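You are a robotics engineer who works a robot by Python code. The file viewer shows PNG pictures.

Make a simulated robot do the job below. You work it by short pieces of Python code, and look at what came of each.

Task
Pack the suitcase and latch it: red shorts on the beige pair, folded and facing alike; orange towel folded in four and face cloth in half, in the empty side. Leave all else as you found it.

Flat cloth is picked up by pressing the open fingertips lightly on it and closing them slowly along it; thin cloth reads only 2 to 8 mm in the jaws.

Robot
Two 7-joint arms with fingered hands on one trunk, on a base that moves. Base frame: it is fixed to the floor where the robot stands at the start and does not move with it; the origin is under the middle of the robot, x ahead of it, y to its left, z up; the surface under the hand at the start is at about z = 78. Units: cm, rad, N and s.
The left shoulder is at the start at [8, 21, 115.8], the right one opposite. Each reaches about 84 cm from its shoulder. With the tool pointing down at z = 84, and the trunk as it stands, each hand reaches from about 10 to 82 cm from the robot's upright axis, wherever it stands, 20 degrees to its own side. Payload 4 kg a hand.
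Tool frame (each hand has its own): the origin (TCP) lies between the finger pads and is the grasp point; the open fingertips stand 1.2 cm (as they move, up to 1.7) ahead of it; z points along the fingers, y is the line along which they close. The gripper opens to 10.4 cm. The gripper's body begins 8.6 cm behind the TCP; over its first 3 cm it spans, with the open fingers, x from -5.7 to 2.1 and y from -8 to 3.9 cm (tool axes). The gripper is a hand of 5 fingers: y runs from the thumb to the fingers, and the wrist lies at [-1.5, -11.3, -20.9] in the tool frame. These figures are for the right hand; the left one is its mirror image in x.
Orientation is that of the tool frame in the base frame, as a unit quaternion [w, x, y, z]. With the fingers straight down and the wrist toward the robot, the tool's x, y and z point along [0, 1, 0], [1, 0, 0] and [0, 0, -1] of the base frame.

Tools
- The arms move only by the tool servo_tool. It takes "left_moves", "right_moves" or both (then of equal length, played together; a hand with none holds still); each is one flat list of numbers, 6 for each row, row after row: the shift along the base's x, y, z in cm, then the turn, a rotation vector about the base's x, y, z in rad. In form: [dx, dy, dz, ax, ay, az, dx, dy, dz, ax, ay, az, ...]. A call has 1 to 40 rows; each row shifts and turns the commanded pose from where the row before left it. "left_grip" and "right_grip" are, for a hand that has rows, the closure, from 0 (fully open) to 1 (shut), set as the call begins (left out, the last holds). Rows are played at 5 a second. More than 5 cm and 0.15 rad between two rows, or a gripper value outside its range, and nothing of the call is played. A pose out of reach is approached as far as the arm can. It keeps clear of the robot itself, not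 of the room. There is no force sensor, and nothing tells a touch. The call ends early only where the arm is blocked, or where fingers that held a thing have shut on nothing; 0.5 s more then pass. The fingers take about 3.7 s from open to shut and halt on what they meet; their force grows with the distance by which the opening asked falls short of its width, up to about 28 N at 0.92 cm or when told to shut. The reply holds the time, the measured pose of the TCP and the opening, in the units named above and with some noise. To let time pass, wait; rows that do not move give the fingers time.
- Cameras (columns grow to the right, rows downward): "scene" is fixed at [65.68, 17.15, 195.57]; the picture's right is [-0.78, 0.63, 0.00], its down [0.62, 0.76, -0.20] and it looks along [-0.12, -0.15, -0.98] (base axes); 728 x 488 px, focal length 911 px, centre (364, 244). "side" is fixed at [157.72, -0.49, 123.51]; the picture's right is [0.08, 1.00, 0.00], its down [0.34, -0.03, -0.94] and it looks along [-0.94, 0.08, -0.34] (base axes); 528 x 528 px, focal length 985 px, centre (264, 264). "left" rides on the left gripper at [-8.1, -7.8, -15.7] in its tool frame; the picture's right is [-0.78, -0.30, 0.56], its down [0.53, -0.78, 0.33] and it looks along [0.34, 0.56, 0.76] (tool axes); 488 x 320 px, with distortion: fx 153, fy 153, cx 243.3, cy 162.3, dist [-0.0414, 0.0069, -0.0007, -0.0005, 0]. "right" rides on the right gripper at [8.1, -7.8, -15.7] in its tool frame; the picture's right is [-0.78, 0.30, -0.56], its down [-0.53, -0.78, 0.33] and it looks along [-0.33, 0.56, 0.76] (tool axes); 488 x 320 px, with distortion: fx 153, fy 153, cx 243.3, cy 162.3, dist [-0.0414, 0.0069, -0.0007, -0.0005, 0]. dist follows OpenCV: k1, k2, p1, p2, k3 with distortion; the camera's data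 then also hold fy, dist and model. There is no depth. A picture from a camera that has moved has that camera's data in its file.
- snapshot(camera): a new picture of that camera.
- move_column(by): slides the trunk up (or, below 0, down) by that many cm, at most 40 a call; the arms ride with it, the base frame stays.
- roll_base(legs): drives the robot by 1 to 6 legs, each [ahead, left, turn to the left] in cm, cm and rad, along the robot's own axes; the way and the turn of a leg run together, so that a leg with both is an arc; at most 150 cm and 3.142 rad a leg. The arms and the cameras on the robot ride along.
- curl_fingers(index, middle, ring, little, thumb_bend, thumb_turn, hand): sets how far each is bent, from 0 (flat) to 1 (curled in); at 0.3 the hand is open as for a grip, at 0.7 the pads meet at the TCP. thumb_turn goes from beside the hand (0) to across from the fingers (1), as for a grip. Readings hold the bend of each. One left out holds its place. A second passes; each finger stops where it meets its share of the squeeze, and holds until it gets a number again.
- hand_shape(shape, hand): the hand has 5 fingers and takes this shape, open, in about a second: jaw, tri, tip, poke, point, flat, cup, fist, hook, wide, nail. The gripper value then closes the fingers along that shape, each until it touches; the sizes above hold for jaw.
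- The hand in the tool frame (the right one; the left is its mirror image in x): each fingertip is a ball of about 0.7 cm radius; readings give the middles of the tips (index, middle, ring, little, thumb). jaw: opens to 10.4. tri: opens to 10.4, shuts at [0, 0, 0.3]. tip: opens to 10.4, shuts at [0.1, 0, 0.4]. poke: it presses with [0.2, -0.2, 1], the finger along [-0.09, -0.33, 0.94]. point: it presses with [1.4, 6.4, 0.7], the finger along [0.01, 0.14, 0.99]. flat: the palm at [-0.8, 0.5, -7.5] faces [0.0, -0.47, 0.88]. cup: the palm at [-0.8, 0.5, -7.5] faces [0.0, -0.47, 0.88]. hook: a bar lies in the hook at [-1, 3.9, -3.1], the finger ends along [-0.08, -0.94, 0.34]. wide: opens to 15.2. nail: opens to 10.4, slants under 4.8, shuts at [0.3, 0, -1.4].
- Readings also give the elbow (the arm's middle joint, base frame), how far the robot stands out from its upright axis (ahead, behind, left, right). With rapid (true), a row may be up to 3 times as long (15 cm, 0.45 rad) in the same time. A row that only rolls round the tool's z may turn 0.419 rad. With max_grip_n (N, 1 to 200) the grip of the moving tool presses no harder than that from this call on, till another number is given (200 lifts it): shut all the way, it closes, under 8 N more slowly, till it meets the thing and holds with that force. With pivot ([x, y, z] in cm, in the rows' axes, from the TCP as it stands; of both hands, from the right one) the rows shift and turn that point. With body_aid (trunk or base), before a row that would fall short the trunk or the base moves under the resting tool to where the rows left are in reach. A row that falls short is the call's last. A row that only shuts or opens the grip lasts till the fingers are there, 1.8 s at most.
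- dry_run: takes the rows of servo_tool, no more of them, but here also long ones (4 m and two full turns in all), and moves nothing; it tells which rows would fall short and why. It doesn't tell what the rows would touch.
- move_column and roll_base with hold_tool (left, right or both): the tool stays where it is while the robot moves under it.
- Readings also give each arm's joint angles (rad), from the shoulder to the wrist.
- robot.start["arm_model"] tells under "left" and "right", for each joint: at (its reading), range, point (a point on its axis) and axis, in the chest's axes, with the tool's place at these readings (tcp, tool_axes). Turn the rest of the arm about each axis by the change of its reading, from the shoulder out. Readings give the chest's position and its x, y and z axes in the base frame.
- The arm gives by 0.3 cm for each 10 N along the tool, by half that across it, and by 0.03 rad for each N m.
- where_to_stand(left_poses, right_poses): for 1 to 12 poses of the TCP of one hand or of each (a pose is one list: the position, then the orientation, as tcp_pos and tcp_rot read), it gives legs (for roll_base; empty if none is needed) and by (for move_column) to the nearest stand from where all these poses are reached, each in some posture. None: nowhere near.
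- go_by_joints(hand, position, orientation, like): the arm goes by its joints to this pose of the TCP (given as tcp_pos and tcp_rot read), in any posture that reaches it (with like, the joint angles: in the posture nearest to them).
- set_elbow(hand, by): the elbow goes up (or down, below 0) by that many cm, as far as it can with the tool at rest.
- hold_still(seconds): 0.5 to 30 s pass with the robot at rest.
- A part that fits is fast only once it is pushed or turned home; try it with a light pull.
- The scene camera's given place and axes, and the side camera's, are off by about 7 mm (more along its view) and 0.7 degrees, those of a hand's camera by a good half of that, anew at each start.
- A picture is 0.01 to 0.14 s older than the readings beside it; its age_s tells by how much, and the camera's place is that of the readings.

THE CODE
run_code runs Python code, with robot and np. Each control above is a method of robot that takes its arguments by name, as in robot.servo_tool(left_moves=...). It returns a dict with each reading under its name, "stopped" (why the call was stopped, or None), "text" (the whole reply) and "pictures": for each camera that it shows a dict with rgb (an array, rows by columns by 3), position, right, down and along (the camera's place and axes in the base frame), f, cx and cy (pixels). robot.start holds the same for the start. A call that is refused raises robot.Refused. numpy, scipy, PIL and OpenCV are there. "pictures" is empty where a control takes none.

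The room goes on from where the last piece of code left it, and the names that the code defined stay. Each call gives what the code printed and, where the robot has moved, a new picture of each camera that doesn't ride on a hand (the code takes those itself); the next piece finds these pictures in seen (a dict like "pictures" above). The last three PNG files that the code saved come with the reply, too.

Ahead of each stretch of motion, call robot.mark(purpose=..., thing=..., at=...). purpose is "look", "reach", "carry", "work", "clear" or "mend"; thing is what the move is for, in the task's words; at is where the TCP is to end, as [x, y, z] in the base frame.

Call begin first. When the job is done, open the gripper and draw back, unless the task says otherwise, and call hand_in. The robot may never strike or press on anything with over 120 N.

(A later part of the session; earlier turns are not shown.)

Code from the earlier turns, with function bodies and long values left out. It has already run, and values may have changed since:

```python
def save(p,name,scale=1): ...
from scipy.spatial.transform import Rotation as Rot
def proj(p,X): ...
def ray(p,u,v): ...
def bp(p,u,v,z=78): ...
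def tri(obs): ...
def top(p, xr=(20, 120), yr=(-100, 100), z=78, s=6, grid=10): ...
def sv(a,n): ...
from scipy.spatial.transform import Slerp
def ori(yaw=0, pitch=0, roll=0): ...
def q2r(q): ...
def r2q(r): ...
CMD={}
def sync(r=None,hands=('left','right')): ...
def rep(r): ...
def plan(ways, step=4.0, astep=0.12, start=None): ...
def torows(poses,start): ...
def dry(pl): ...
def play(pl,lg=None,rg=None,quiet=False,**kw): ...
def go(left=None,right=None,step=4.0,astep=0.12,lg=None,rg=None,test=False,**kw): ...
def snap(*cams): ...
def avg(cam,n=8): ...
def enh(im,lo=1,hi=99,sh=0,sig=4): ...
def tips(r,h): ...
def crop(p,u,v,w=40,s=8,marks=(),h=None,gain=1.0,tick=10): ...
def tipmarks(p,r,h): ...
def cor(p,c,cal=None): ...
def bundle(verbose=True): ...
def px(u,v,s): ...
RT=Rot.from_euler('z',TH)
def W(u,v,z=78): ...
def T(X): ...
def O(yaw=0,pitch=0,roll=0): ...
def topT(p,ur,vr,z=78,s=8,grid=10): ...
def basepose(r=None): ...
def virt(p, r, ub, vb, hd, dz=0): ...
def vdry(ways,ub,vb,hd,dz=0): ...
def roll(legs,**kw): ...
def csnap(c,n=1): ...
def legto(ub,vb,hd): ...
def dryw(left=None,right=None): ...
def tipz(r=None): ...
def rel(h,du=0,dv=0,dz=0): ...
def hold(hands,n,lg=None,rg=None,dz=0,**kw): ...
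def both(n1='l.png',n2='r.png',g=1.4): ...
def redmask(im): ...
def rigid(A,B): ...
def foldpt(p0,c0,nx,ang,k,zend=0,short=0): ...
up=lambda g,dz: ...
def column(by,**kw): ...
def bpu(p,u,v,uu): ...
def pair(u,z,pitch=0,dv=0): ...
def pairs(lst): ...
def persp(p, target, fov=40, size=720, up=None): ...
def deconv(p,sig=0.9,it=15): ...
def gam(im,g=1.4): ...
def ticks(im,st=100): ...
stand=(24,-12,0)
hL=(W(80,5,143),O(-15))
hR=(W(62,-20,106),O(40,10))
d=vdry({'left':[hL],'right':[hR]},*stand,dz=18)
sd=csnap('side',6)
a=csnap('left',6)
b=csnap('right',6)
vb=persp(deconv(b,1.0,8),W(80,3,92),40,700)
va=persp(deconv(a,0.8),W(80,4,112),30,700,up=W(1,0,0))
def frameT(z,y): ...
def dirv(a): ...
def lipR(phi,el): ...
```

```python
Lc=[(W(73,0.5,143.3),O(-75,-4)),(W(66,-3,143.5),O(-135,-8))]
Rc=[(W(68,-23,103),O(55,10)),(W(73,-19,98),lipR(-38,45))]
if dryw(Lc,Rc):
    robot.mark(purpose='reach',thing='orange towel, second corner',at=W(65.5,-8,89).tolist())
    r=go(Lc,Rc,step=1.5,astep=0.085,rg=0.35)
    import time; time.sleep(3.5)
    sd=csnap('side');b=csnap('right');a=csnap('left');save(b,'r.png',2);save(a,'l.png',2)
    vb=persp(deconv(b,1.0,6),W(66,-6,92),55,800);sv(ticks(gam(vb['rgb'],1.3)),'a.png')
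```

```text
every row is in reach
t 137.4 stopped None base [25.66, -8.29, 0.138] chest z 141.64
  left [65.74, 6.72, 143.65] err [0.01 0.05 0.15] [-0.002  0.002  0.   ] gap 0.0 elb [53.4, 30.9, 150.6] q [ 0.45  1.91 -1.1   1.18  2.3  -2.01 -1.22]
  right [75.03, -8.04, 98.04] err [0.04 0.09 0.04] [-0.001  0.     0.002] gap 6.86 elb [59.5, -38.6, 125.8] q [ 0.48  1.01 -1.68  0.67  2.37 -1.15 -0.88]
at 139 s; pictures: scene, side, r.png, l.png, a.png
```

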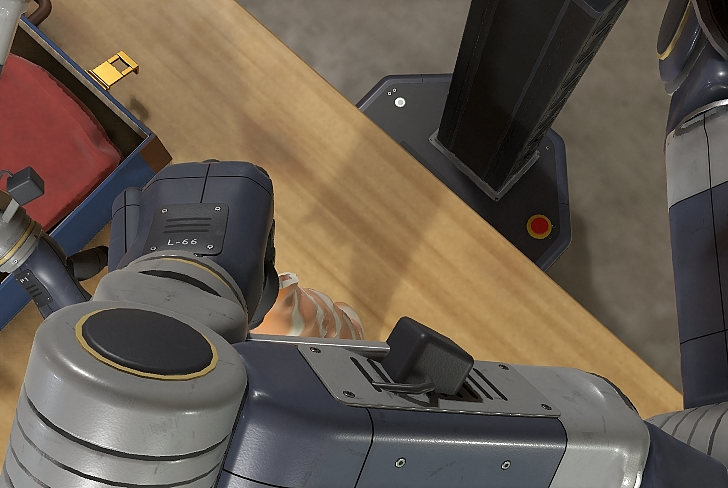

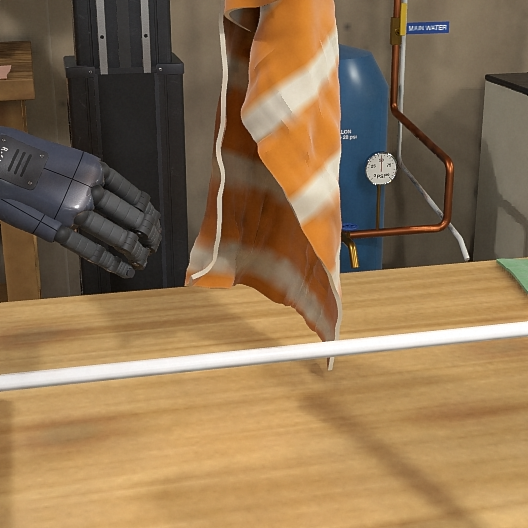

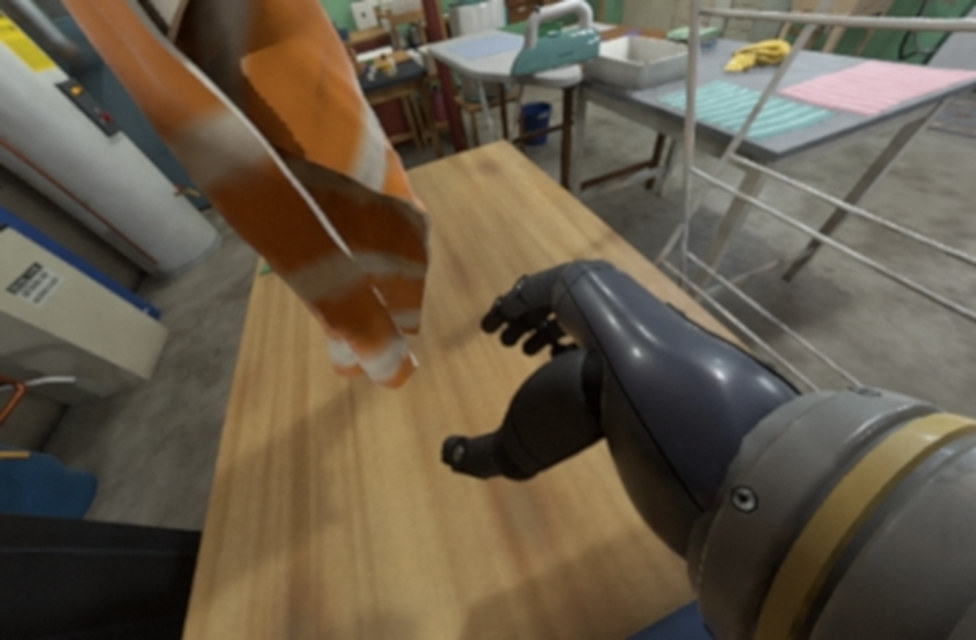

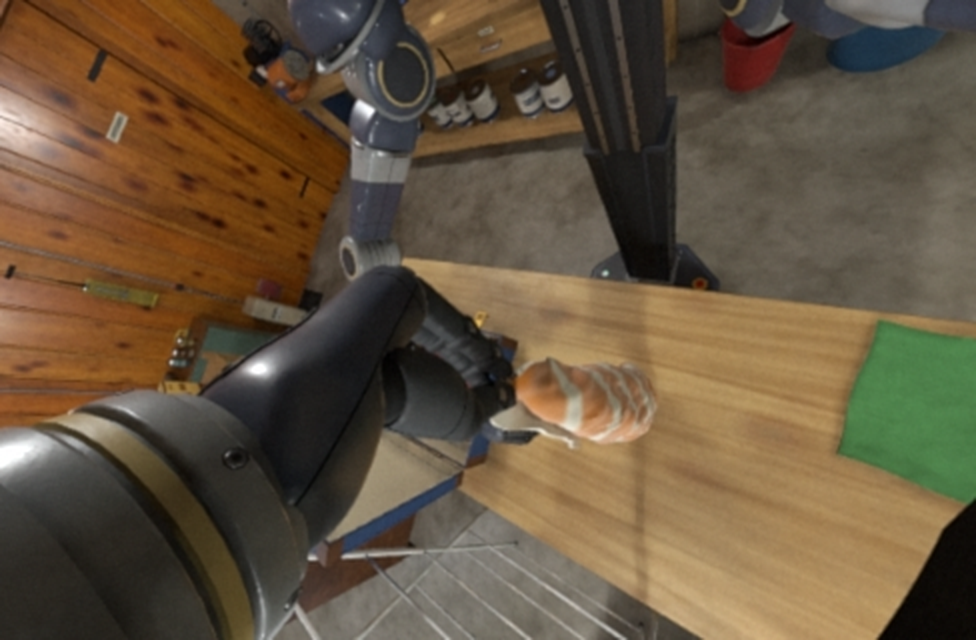

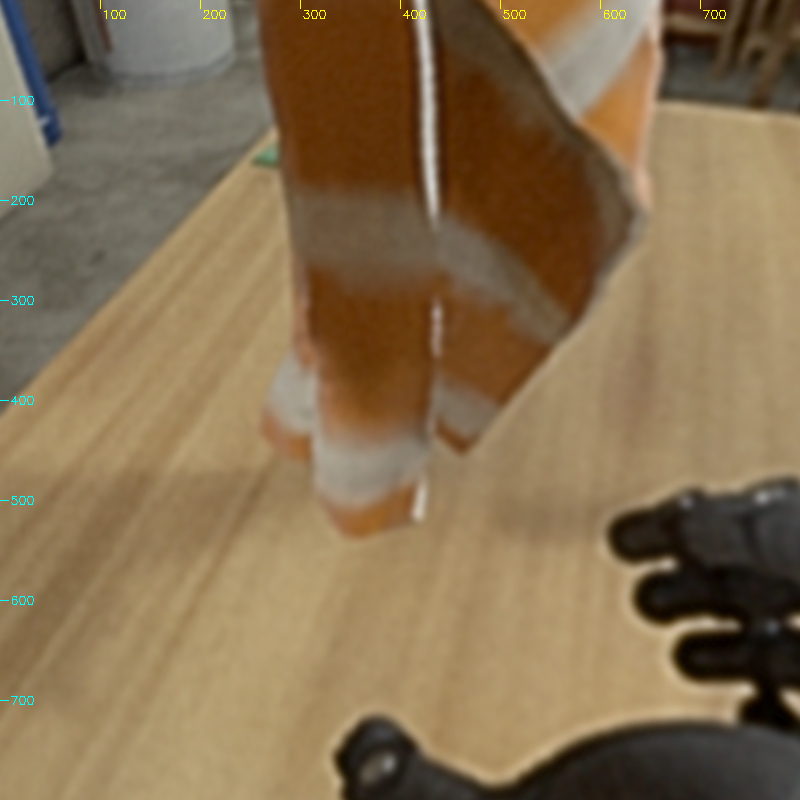

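```python
time.sleep(3)
seq=[]
for i in range(8): seq.append((csnap('side'),csnap('right')))
sv(np.vstack([np.hstack([crop(x[0],205,255,w=45,s=2.1,tick=20) for x in seq]),np.hstack([crop(x[1],198,175,w=30,s=3.15,tick=10,gain=1.3) for x in seq])]),'a.png')
sd,b=seq[-1]
sv(np.hstack([crop(sd,225,230,w=80,s=4.5,tick=10),crop(b,195,165,w=40,s=9,tick=5,gain=1.3)]),'b.png')
print(robot.snapshot(camera='side')['t'] if 't' in robot.snapshot(camera='side') else '')
```

```text
at 139 s; pictures: a.png, b.png
```

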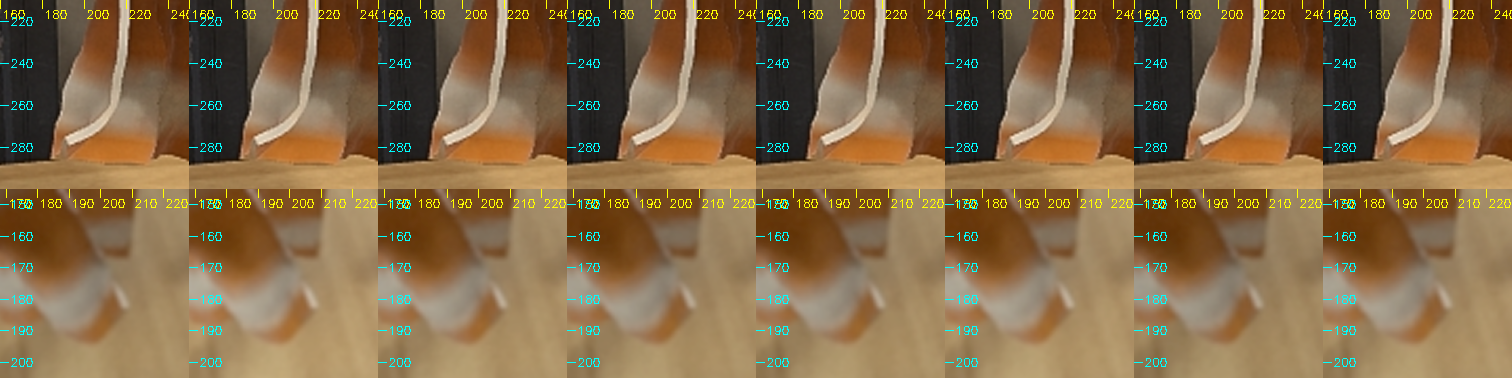

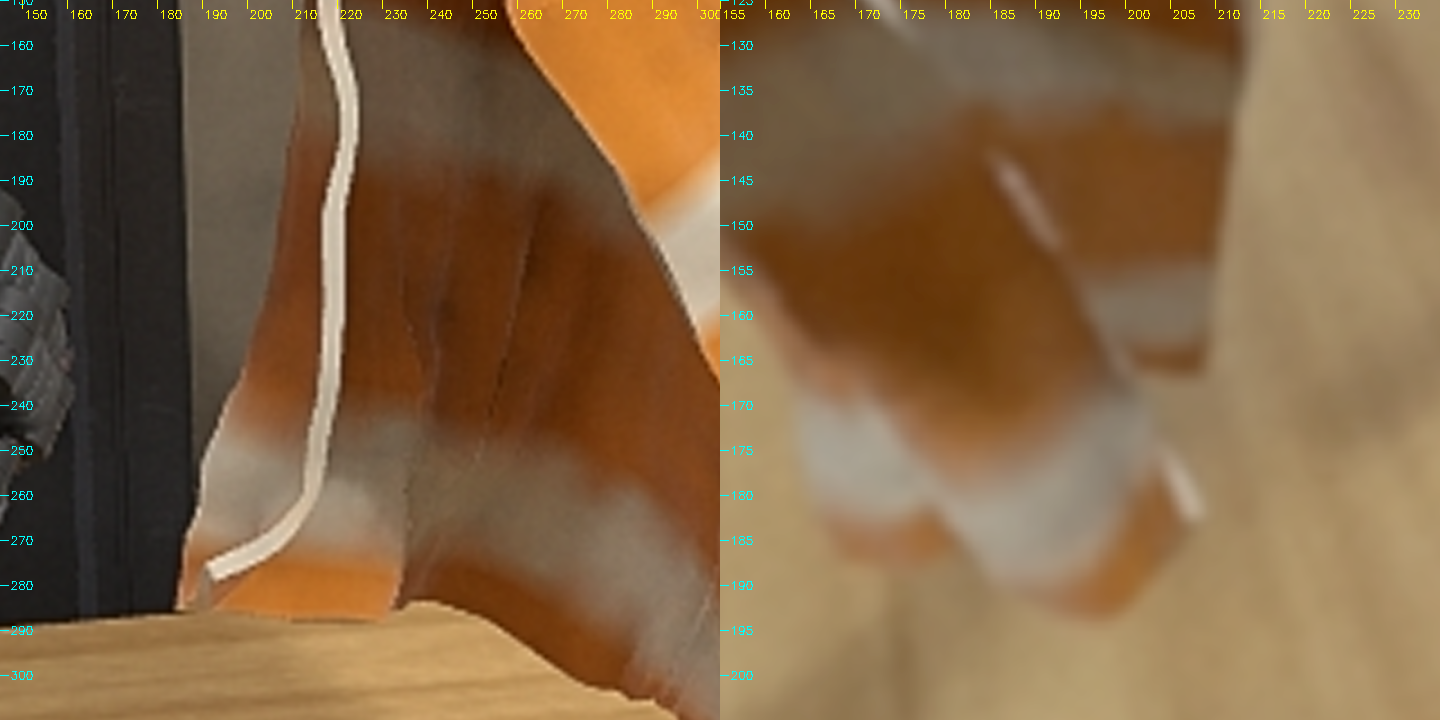

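```python
for k,o in {'G':[(sd,191.5,277),(b,208,182.5)],'edge@white top':[(sd,217,243),(b,198.5,165)],'edge@white bot':[(sd,206,270),(b,204.5,175.5)],'bottom bend':[(sd,185,285),(b,198,193)],'lowest':[(sd,331,370),(b,209,166.5)],'edge up':[(sd,221,188),(b,184.5,141)]}.items():
    X,e=tri(o);print(k,T(X),[x.tolist() for x in e])
```

```text
G [ 68.14 -10.94  90.92] [[0.3, -0.3], [0.1, 0.2]]
edge@white top [67.8  -8.49 93.87] [[-1.1, 1.2], [-0.4, -0.8]]
edge@white bot [67.93 -9.5  91.43] [[0.3, -0.3], [0.1, 0.2]]
bottom bend [ 65.49 -11.18  89.18] [[0.8, -0.7], [0.2, 0.5]]
lowest [67.34  3.33 79.09] [[0.0, -0.0], [0.0, 0.0]]
edge up [67.79 -7.92 99.29] [[-0.5, 0.7], [-0.3, -0.5]]
at 139 s; pictures: none, as the robot has not moved
```

```python
ok=False
for phi,el in [(-22,48),(-28,50),(-35,50)]:
    Rg=lipR(phi,el); pG=np.array([66.2,-9.5,92.0]); back=dirv(phi+12)*np.cos(np.radians(el))+[0,0,np.sin(np.radians(el))]
    Rc=[(W(*(pG+back*7.5)),Rg),(W(*pG),Rg)]
    if dryw(None,Rc): ok=True;break
print(phi,el)
if ok:
    r=go(None,Rc,step=[2,1.3],rg=0.47); tipz()
    sd=csnap('side');b=csnap('right')
    sv(np.hstack([crop(sd,205,240,w=90,s=4,tick=20),crop(b,225,185,w=60,s=6,tick=10,gain=1.3)]),'b.png')
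```

```text
every row is in reach
-22 48
t 141.6 stopped None base [25.66, -8.29, 0.138] chest z 141.69
  left [65.78, 6.81, 143.58] err [0.05 0.14 0.08] [-0.002  0.002  0.   ] gap 0.0 elb [53.4, 30.9, 150.6] q [ 0.45  1.9  -1.1   1.18  2.3  -2.01 -1.22]
  right [66.9, 0.38, 91.95] err [ 0.02  0.11 -0.05] [-0.002  0.001 -0.002] gap 5.51 elb [59.9, -30.9, 123.4] q [ 0.18  0.91 -1.69  0.55  2.36 -1.1  -1.03]
  tips left [[65.29, -2.8, 143.03], [66.76, -3.67, 143.08], [68.06, -4.9, 143.59], [68.75, -6.08, 144.71], [66.61, -2.1, 143.41]] [0.68, 0.71, 0.72, 0.72, 0.7, 1.0]
  tips right [[66.86, -5.97, 92.08], [68.02, -6.41, 90.87], [69.44, -6.92, 90.14], [71.36, -7.54, 90.04], [64.76, -12.6, 91.74]] [0.49, 0.49, 0.49, 0.49, 0.48, 1.0]
at 142 s; pictures: scene, side, b.png
```

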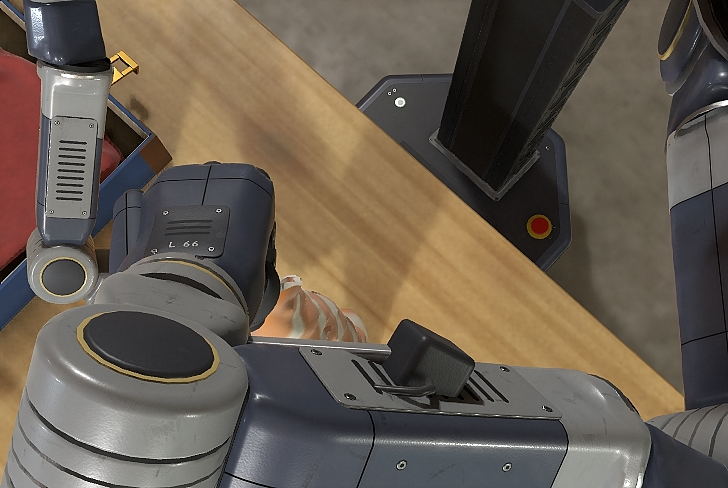

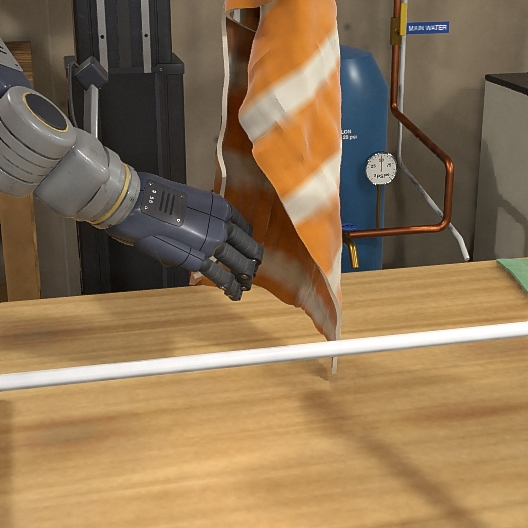

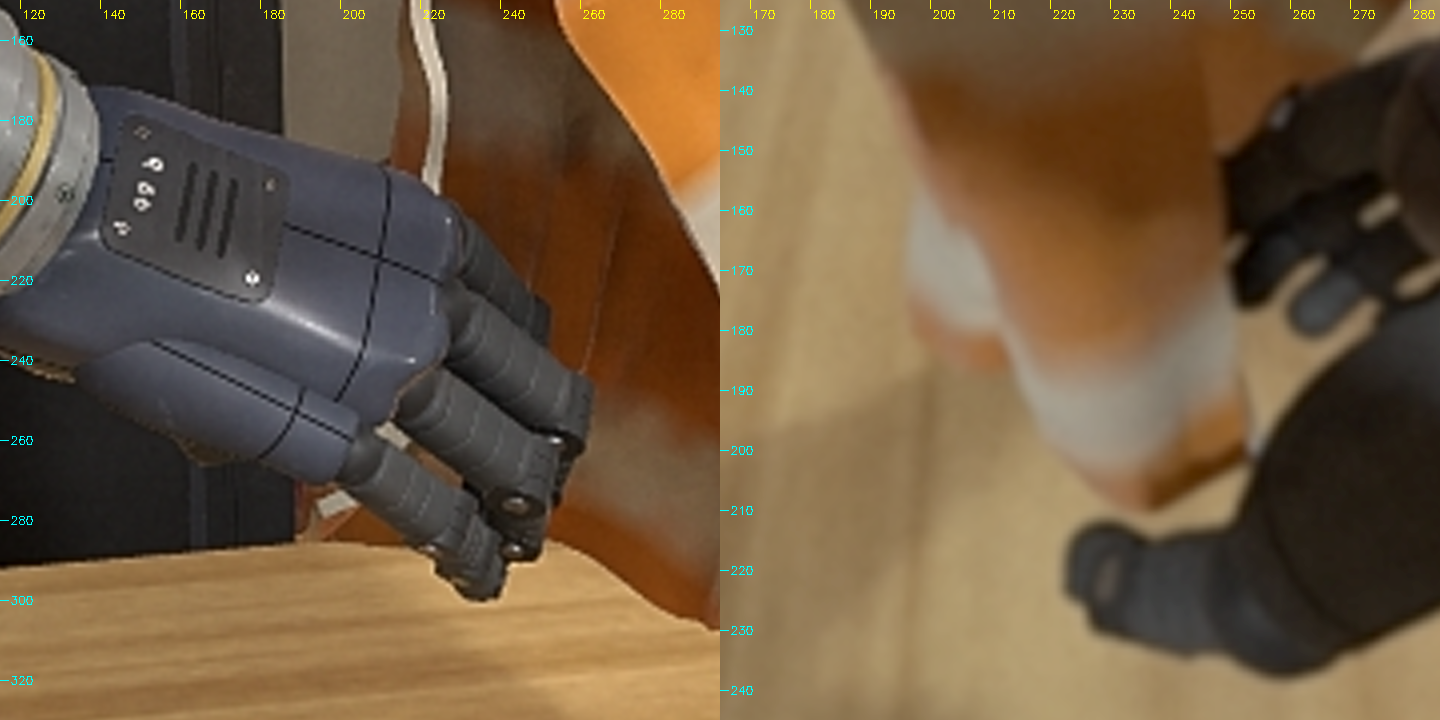

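```python
r=hold(['right'],11,rg=1); tipz()
sd=csnap('side');b=csnap('right')
sv(np.hstack([crop(sd,205,240,w=90,s=4,tick=20),crop(b,225,185,w=60,s=6,tick=10,gain=1.3)]),'b.png')
```

```text
t 146.7 stopped None base [25.66, -8.29, 0.138] chest z 141.69
  left [65.8, 6.82, 143.56] err [0.07 0.15 0.06] [-0.002  0.002  0.   ] gap 0.0 elb [53.4, 30.9, 150.6] q [ 0.45  1.9  -1.1   1.18  2.3  -2.01 -1.22]
  right [66.95, 0.38, 91.98] err [ 0.07  0.11 -0.02] [-0.002  0.001 -0.002] gap 0.0 elb [59.9, -30.9, 123.4] q [ 0.18  0.91 -1.69  0.55  2.36 -1.1  -1.03]
  tips left [[65.31, -2.79, 143.01], [66.78, -3.66, 143.06], [68.08, -4.9, 143.57], [68.77, -6.07, 144.69], [66.64, -2.09, 143.39]] [0.68, 0.71, 0.72, 0.72, 0.7, 1.0]
  tips right [[65.75, -8.88, 92.16], [67.0, -9.37, 90.76], [68.21, -10.15, 90.1], [70.12, -10.71, 89.94], [65.96, -10.07, 91.58]] [0.7, 0.71, 0.72, 0.72, 0.7, 1.0]
at 147 s; pictures: scene, side, b.png
```

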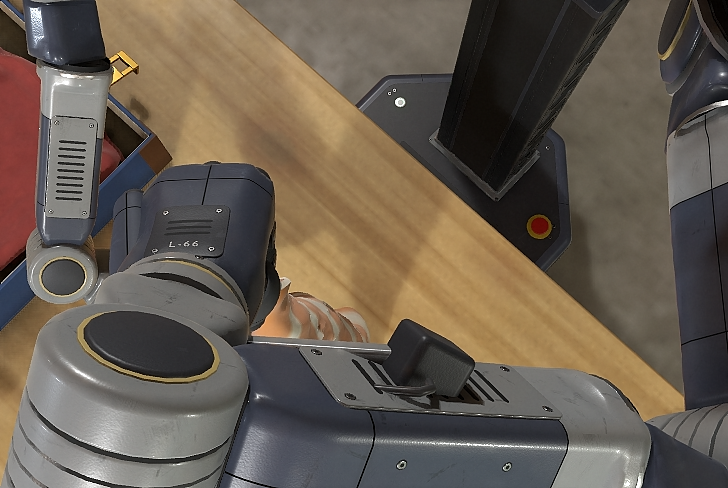

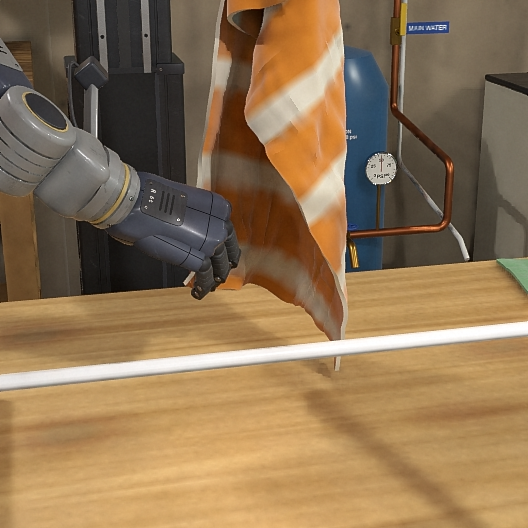

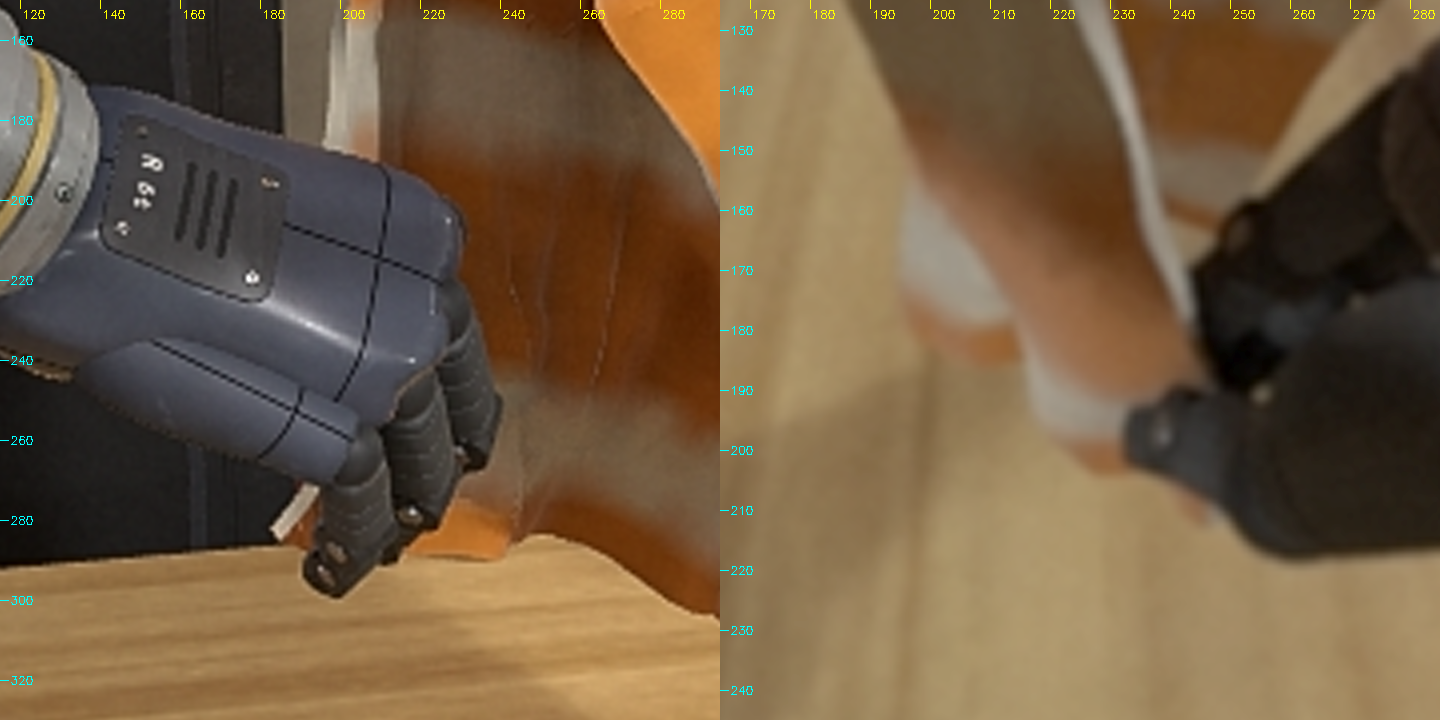

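```python
robot.mark(purpose='work',thing='orange towel: spread it',at=W(68,-37,128).tolist())
pL0,pR0=T(CMD['left'][0]),T(CMD['right'][0]); m0=(pL0+pR0)/2; m1=np.array([68,-12,128.])
sl=Slerp([0,1],Rot.concatenate([CMD['left'][1],O(-8)])); sr=Slerp([0,1],Rot.concatenate([CMD['right'][1],O(8)]))
Lc=[];Rc=[]
for f in np.linspace(0,1,7)[1:]:
    al=np.radians(7.2+f*(90-7.2)); d=51.9-3.5*np.sin(np.pi*min(f*1.5,0.8))
    e=np.array([0,np.sin(al),np.cos(al)]); m=m0+(m1-m0)*f
    Lc.append((W(*(m+e*d/2)),sl(f)));Rc.append((W(*(m-e*d/2)),sr(f)))
    print(T(Lc[-1][0]),T(Rc[-1][0]),round(d,1))
if dryw(Lc,Rc):
    r=go(Lc,Rc,step=2.2,astep=0.1)
    a=csnap('left');b=csnap('right');save(a,'l.png',2);save(b,'r.png',2)
```

```text
[ 66.42   1.65 142.53] [ 66.42 -16.06  96.39] 49.4
[ 66.73   5.64 141.04] [ 66.73 -21.98 101.29] 48.4
[ 67.05   9.41 139.22] [ 67.05 -27.66 106.53] 49.4
[ 67.37  12.   136.13] [ 67.37 -32.17 113.04] 49.8
[ 67.68  13.16 132.24] [ 67.68 -35.24 120.35] 49.8
[ 68.    12.92 128.  ] [ 68.   -36.92 128.  ] 49.8
every row is in reach
t 153.1 stopped None base [25.66, -8.29, 0.138] chest z 141.7
  left [65.44, 22.73, 128.13] err [0.06 0.01 0.13] [ 0.    -0.006  0.002] gap 0.0 elb [31.8, 43.6, 142.5] q [ 1.33  1.61 -1.27  2.1   1.36 -1.29  0.68]
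  right [72.66, -26.46, 128.05] err [-0.    0.13  0.05] [-0.001  0.006  0.   ] gap 0.0 elb [49.7, -53.6, 133.4] q [ 1.16  1.32 -1.07  2.08  1.18 -1.6   0.59]
at 153 s; pictures: scene, side, l.png, r.png
```

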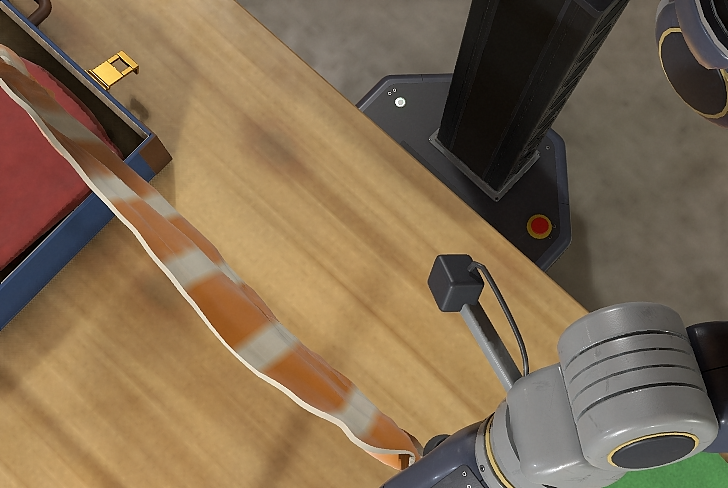

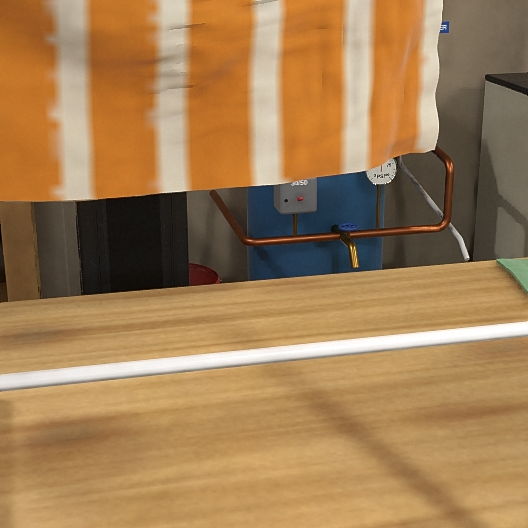

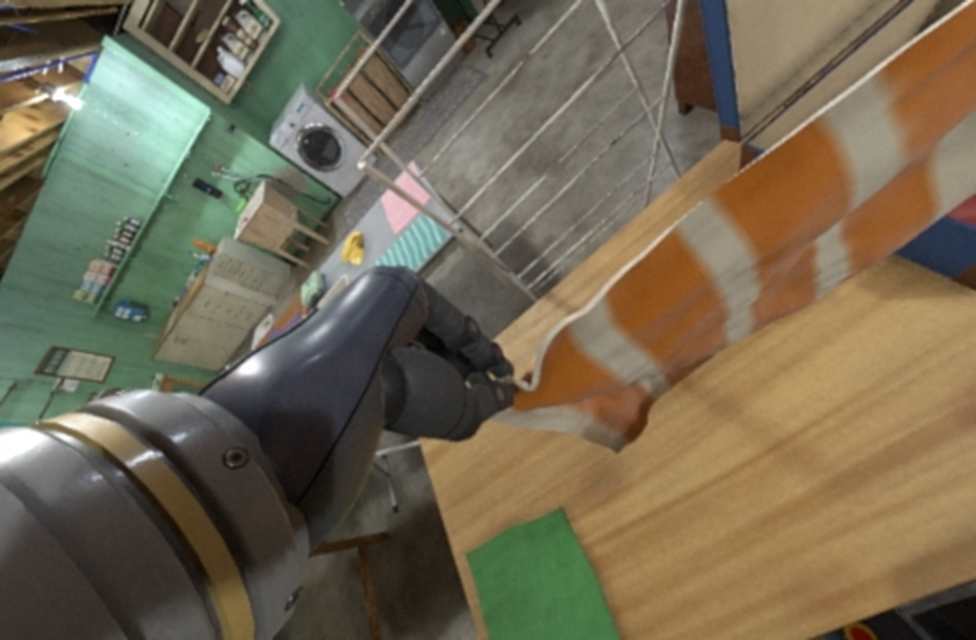

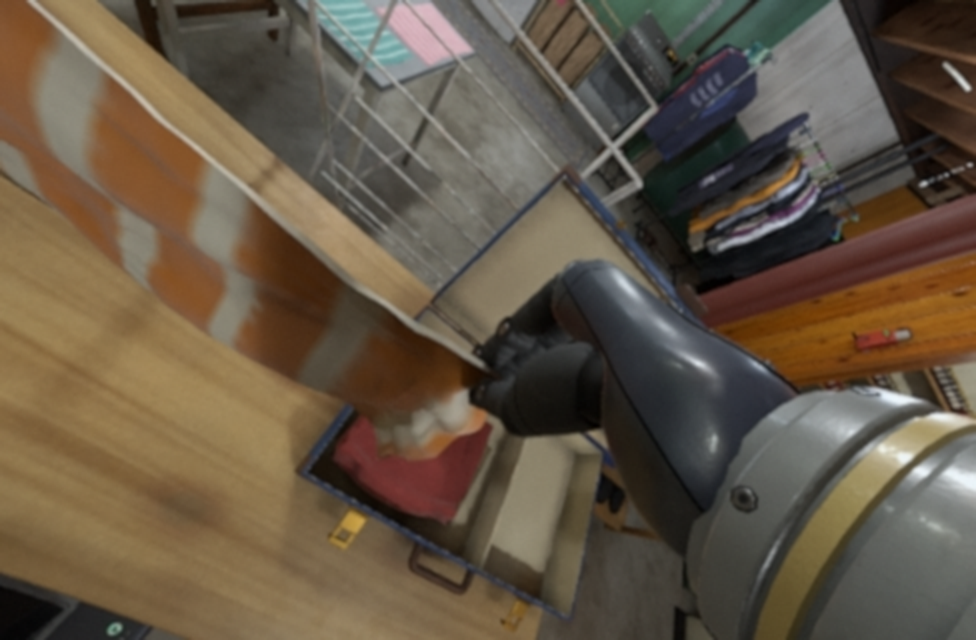

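```python
robot.mark(purpose='carry',thing='orange towel: lay it on the table',at=W(76,-25,110).tolist())
r=roll([legto(16,0.5,0)])
column(-15)
vl,vr=26.6,-25.2
def pr(u,z,pitch=0,yaw=8,zl=0,ul=0): return (W(u+ul,vl,z+zl),O(-yaw,pitch)),(W(u,vr,z),O(yaw,pitch))
def prs(lst):
    p=[pr(*x) for x in lst]; return [a for a,b in p],[b for a,b in p]
Lc,Rc=prs([(75,110.5,0)])
if dryw(Lc,Rc):
    r=go(Lc,Rc,step=1.8)
    time.sleep(3)
    a=csnap('left');b=csnap('right');sd=csnap('side');save(a,'l.png',2);save(b,'r.png',2);save(sd,'a.png',1.5)
```

```text
t 155.5 stopped None base [15.86, 2.88, 0.146] chest z 141.7
  left [54.95, 34.52, 128.17] err [0. 0. 0.] [0. 0. 0.] gap 0.0 elb [21.2, 54.8, 142.5] q [ 1.33  1.62 -1.27  2.09  1.36 -1.29  0.68]
  right [62.82, -14.6, 128.15] err [0. 0. 0.] [0. 0. 0.] gap 0.0 elb [40.4, -42.2, 133.4] q [ 1.16  1.32 -1.07  2.08  1.18 -1.6   0.58]
  stand [16.11  0.53] -0.0  L [ 59.4   26.12 128.17]  R [ 60.01 -23.62 128.15]
t 158.0 stopped None base [15.88, 2.86, 0.144] chest z 126.81
  left [55.06, 34.33, 113.25] err [0. 0. 0.] [0. 0. 0.] gap 0.0 elb [21.2, 54.8, 127.5] q [ 1.33  1.61 -1.27  2.1   1.36 -1.29  0.68]
  right [62.95, -14.75, 113.15] err [0. 0. 0.] [0. 0. 0.] gap 0.0 elb [40.4, -42.2, 118.5] q [ 1.16  1.32 -1.07  2.08  1.18 -1.6   0.59]
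every row is in reach
t 160.6 stopped None base [15.88, 2.86, 0.144] chest z 126.8
  left [70.23, 37.25, 110.42] err [-0.08 -0.02 -0.08] [-0.003 -0.     0.002] gap 0.0 elb [32.3, 52.3, 126.1] q [ 0.95  1.56 -1.39  1.51  1.28 -1.16  0.46]
  right [77.85, -13.94, 110.46] err [-0.03  0.03 -0.04] [-0.003 -0.    -0.002] gap 0.0 elb [47.1, -37.5, 119.2] q [ 0.88  1.34 -1.14  1.52  1.05 -1.37  0.38]
at 164 s; pictures: scene, side, l.png, r.png, a.png
```

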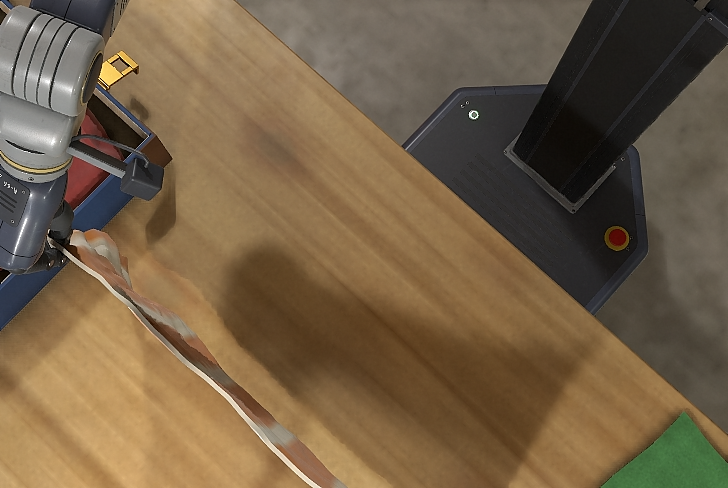

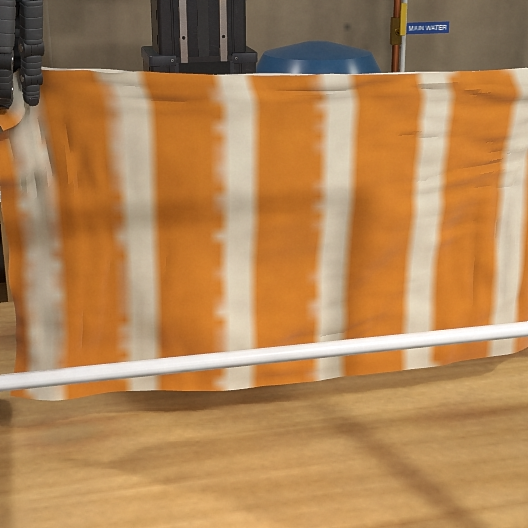

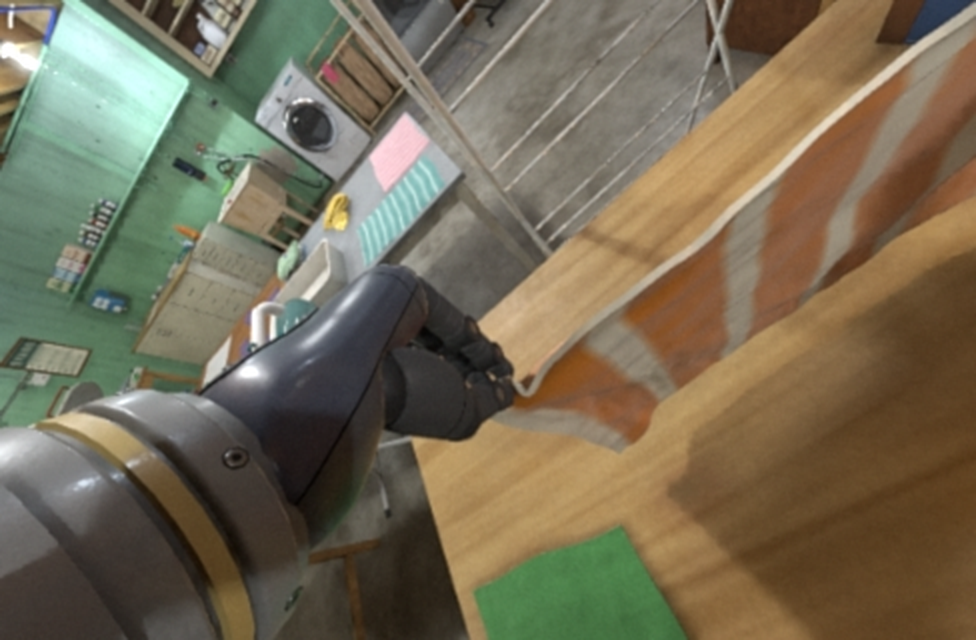

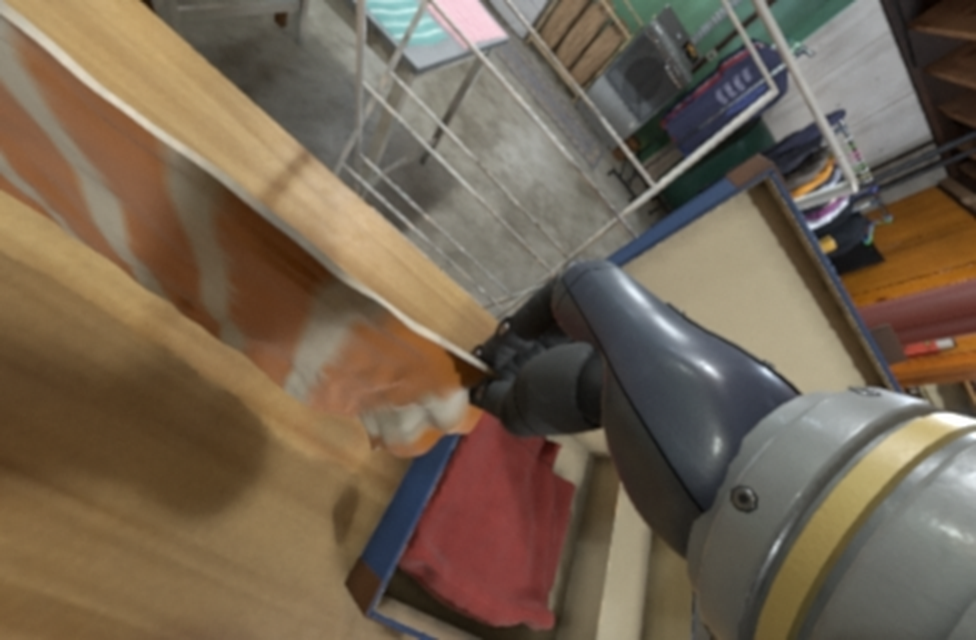

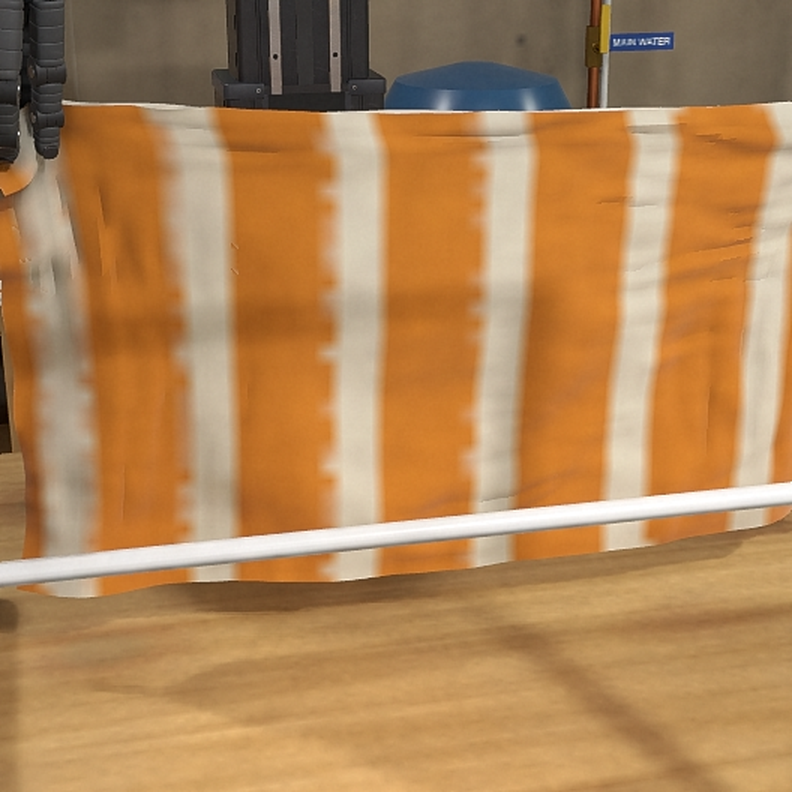

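```python
print([bpu(sd,*q,74).tolist() for q in [(60,400),(220,390),(400,370),(520,345),(250,75)]])
Lc,Rc=prs([(73.5,107.6,0),(68,105,0),(60,97.5,0),(53,88.5,0)])
Lf,Rf=prs([(57,92,-5),(64,89,-15),(71,81.5,-25)])
if dryw(Lc+Lf,Rc+Rf):
    r=go(Lc,Rc,step=[1.5,1.6,2,2])
    a=csnap('left',3);b=csnap('right',3);s=csnap('scene',2)
    sv(np.vstack([topT(x,(42,84),(-36,36),z=78.3,s=11,grid=5) for x in (a,b,s)]),'a.png')
```

```text
[[74.0, -24.13, 82.37], [74.0, -9.51, 81.62], [74.0, 8.27, 81.65], [74.0, 20.83, 82.96], [74.0, -6.32, 110.72]]
every row is in reach
t 170.8 stopped None base [15.88, 2.86, 0.144] chest z 126.76
  left [48.54, 34.06, 88.44] err [-0.01  0.   -0.06] [-0.003 -0.     0.002] gap 0.0 elb [11.4, 50.4, 114.0] q [ 1.7   1.1  -2.16  2.1   0.46 -0.82  0.67]
  right [56.06, -17.11, 88.44] err [-0.05  0.08 -0.06] [-0.003 -0.    -0.002] gap 0.0 elb [23.1, -41.8, 110.4] q [ 1.79  0.96 -2.14  2.11  0.46 -0.91  0.52]
at 171 s; pictures: scene, side, a.png
```

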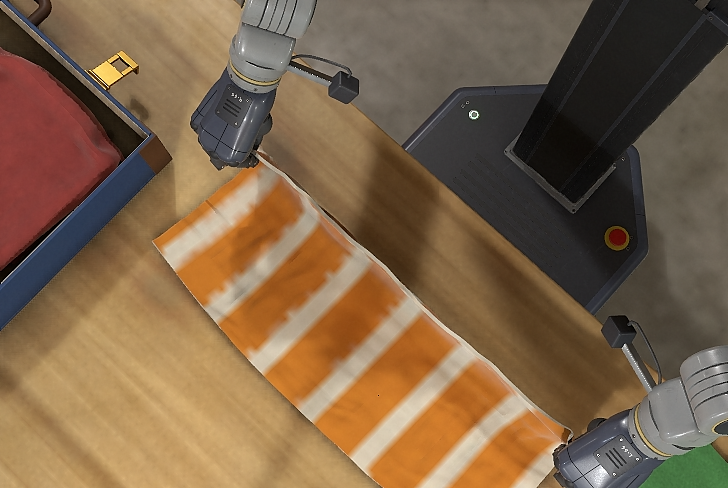

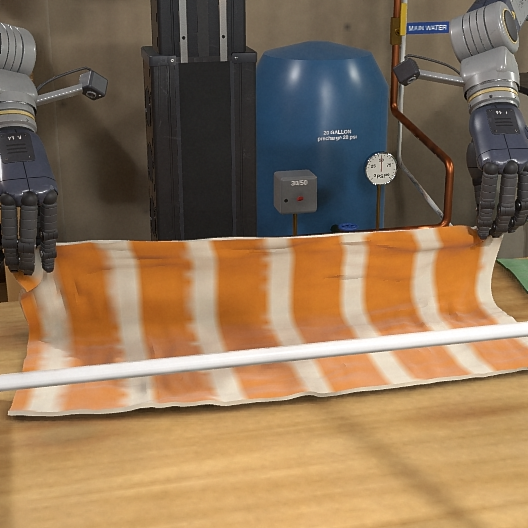

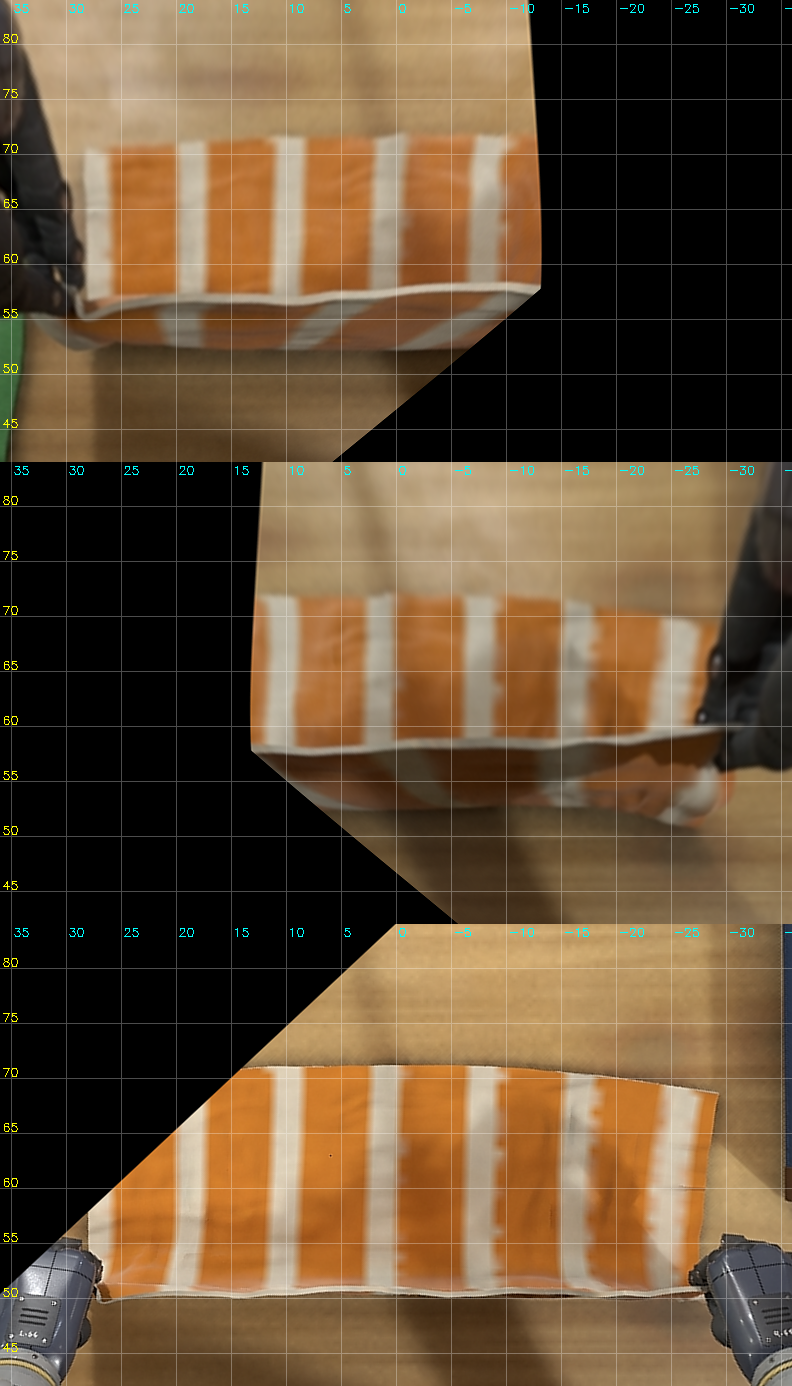

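```python
robot.mark(purpose='work',thing='orange towel: first fold',at=W(68.6,-25.2,81).tolist())
Lf,Rf=prs([(57,89.5,-6),(62,87.5,-14,8,0,0.3),(66,84,-21,8,0,0.6),(68.3,81.0,-25,8,0,0.8)])
r=go(Lf,Rf,step=1.6)
a=csnap('left',3);b=csnap('right',3);s=csnap('scene',2)
sv(np.vstack([topT(x,(48,80),(-36,36),z=79,s=12,grid=5) for x in (a,b,s)]),'a.png')
sv(np.hstack([crop(a,280,170,w=110,s=3,gain=1.3,tick=20),crop(b,207,170,w=110,s=3,gain=1.3,tick=20)]),'z.png')
```

```text
t 174.3 stopped None base [15.88, 2.86, 0.144] chest z 126.65
  left [64.52, 36.38, 80.75] err [ 0.05 -0.03 -0.25] [-0.     0.003  0.005] gap 0.0 elb [35.7, 47.2, 113.9] q [ 0.75  1.12 -1.72  1.08  1.16 -1.04  0.31]
  right [71.37, -14.9, 80.91] err [ 0.12  0.05 -0.09] [ 0.005 -0.001 -0.001] gap 0.0 elb [46.1, -34.0, 111.5] q [ 0.79  1.04 -1.61  1.13  1.03 -1.11  0.3 ]
at 174 s; pictures: scene, side, a.png, z.png
```

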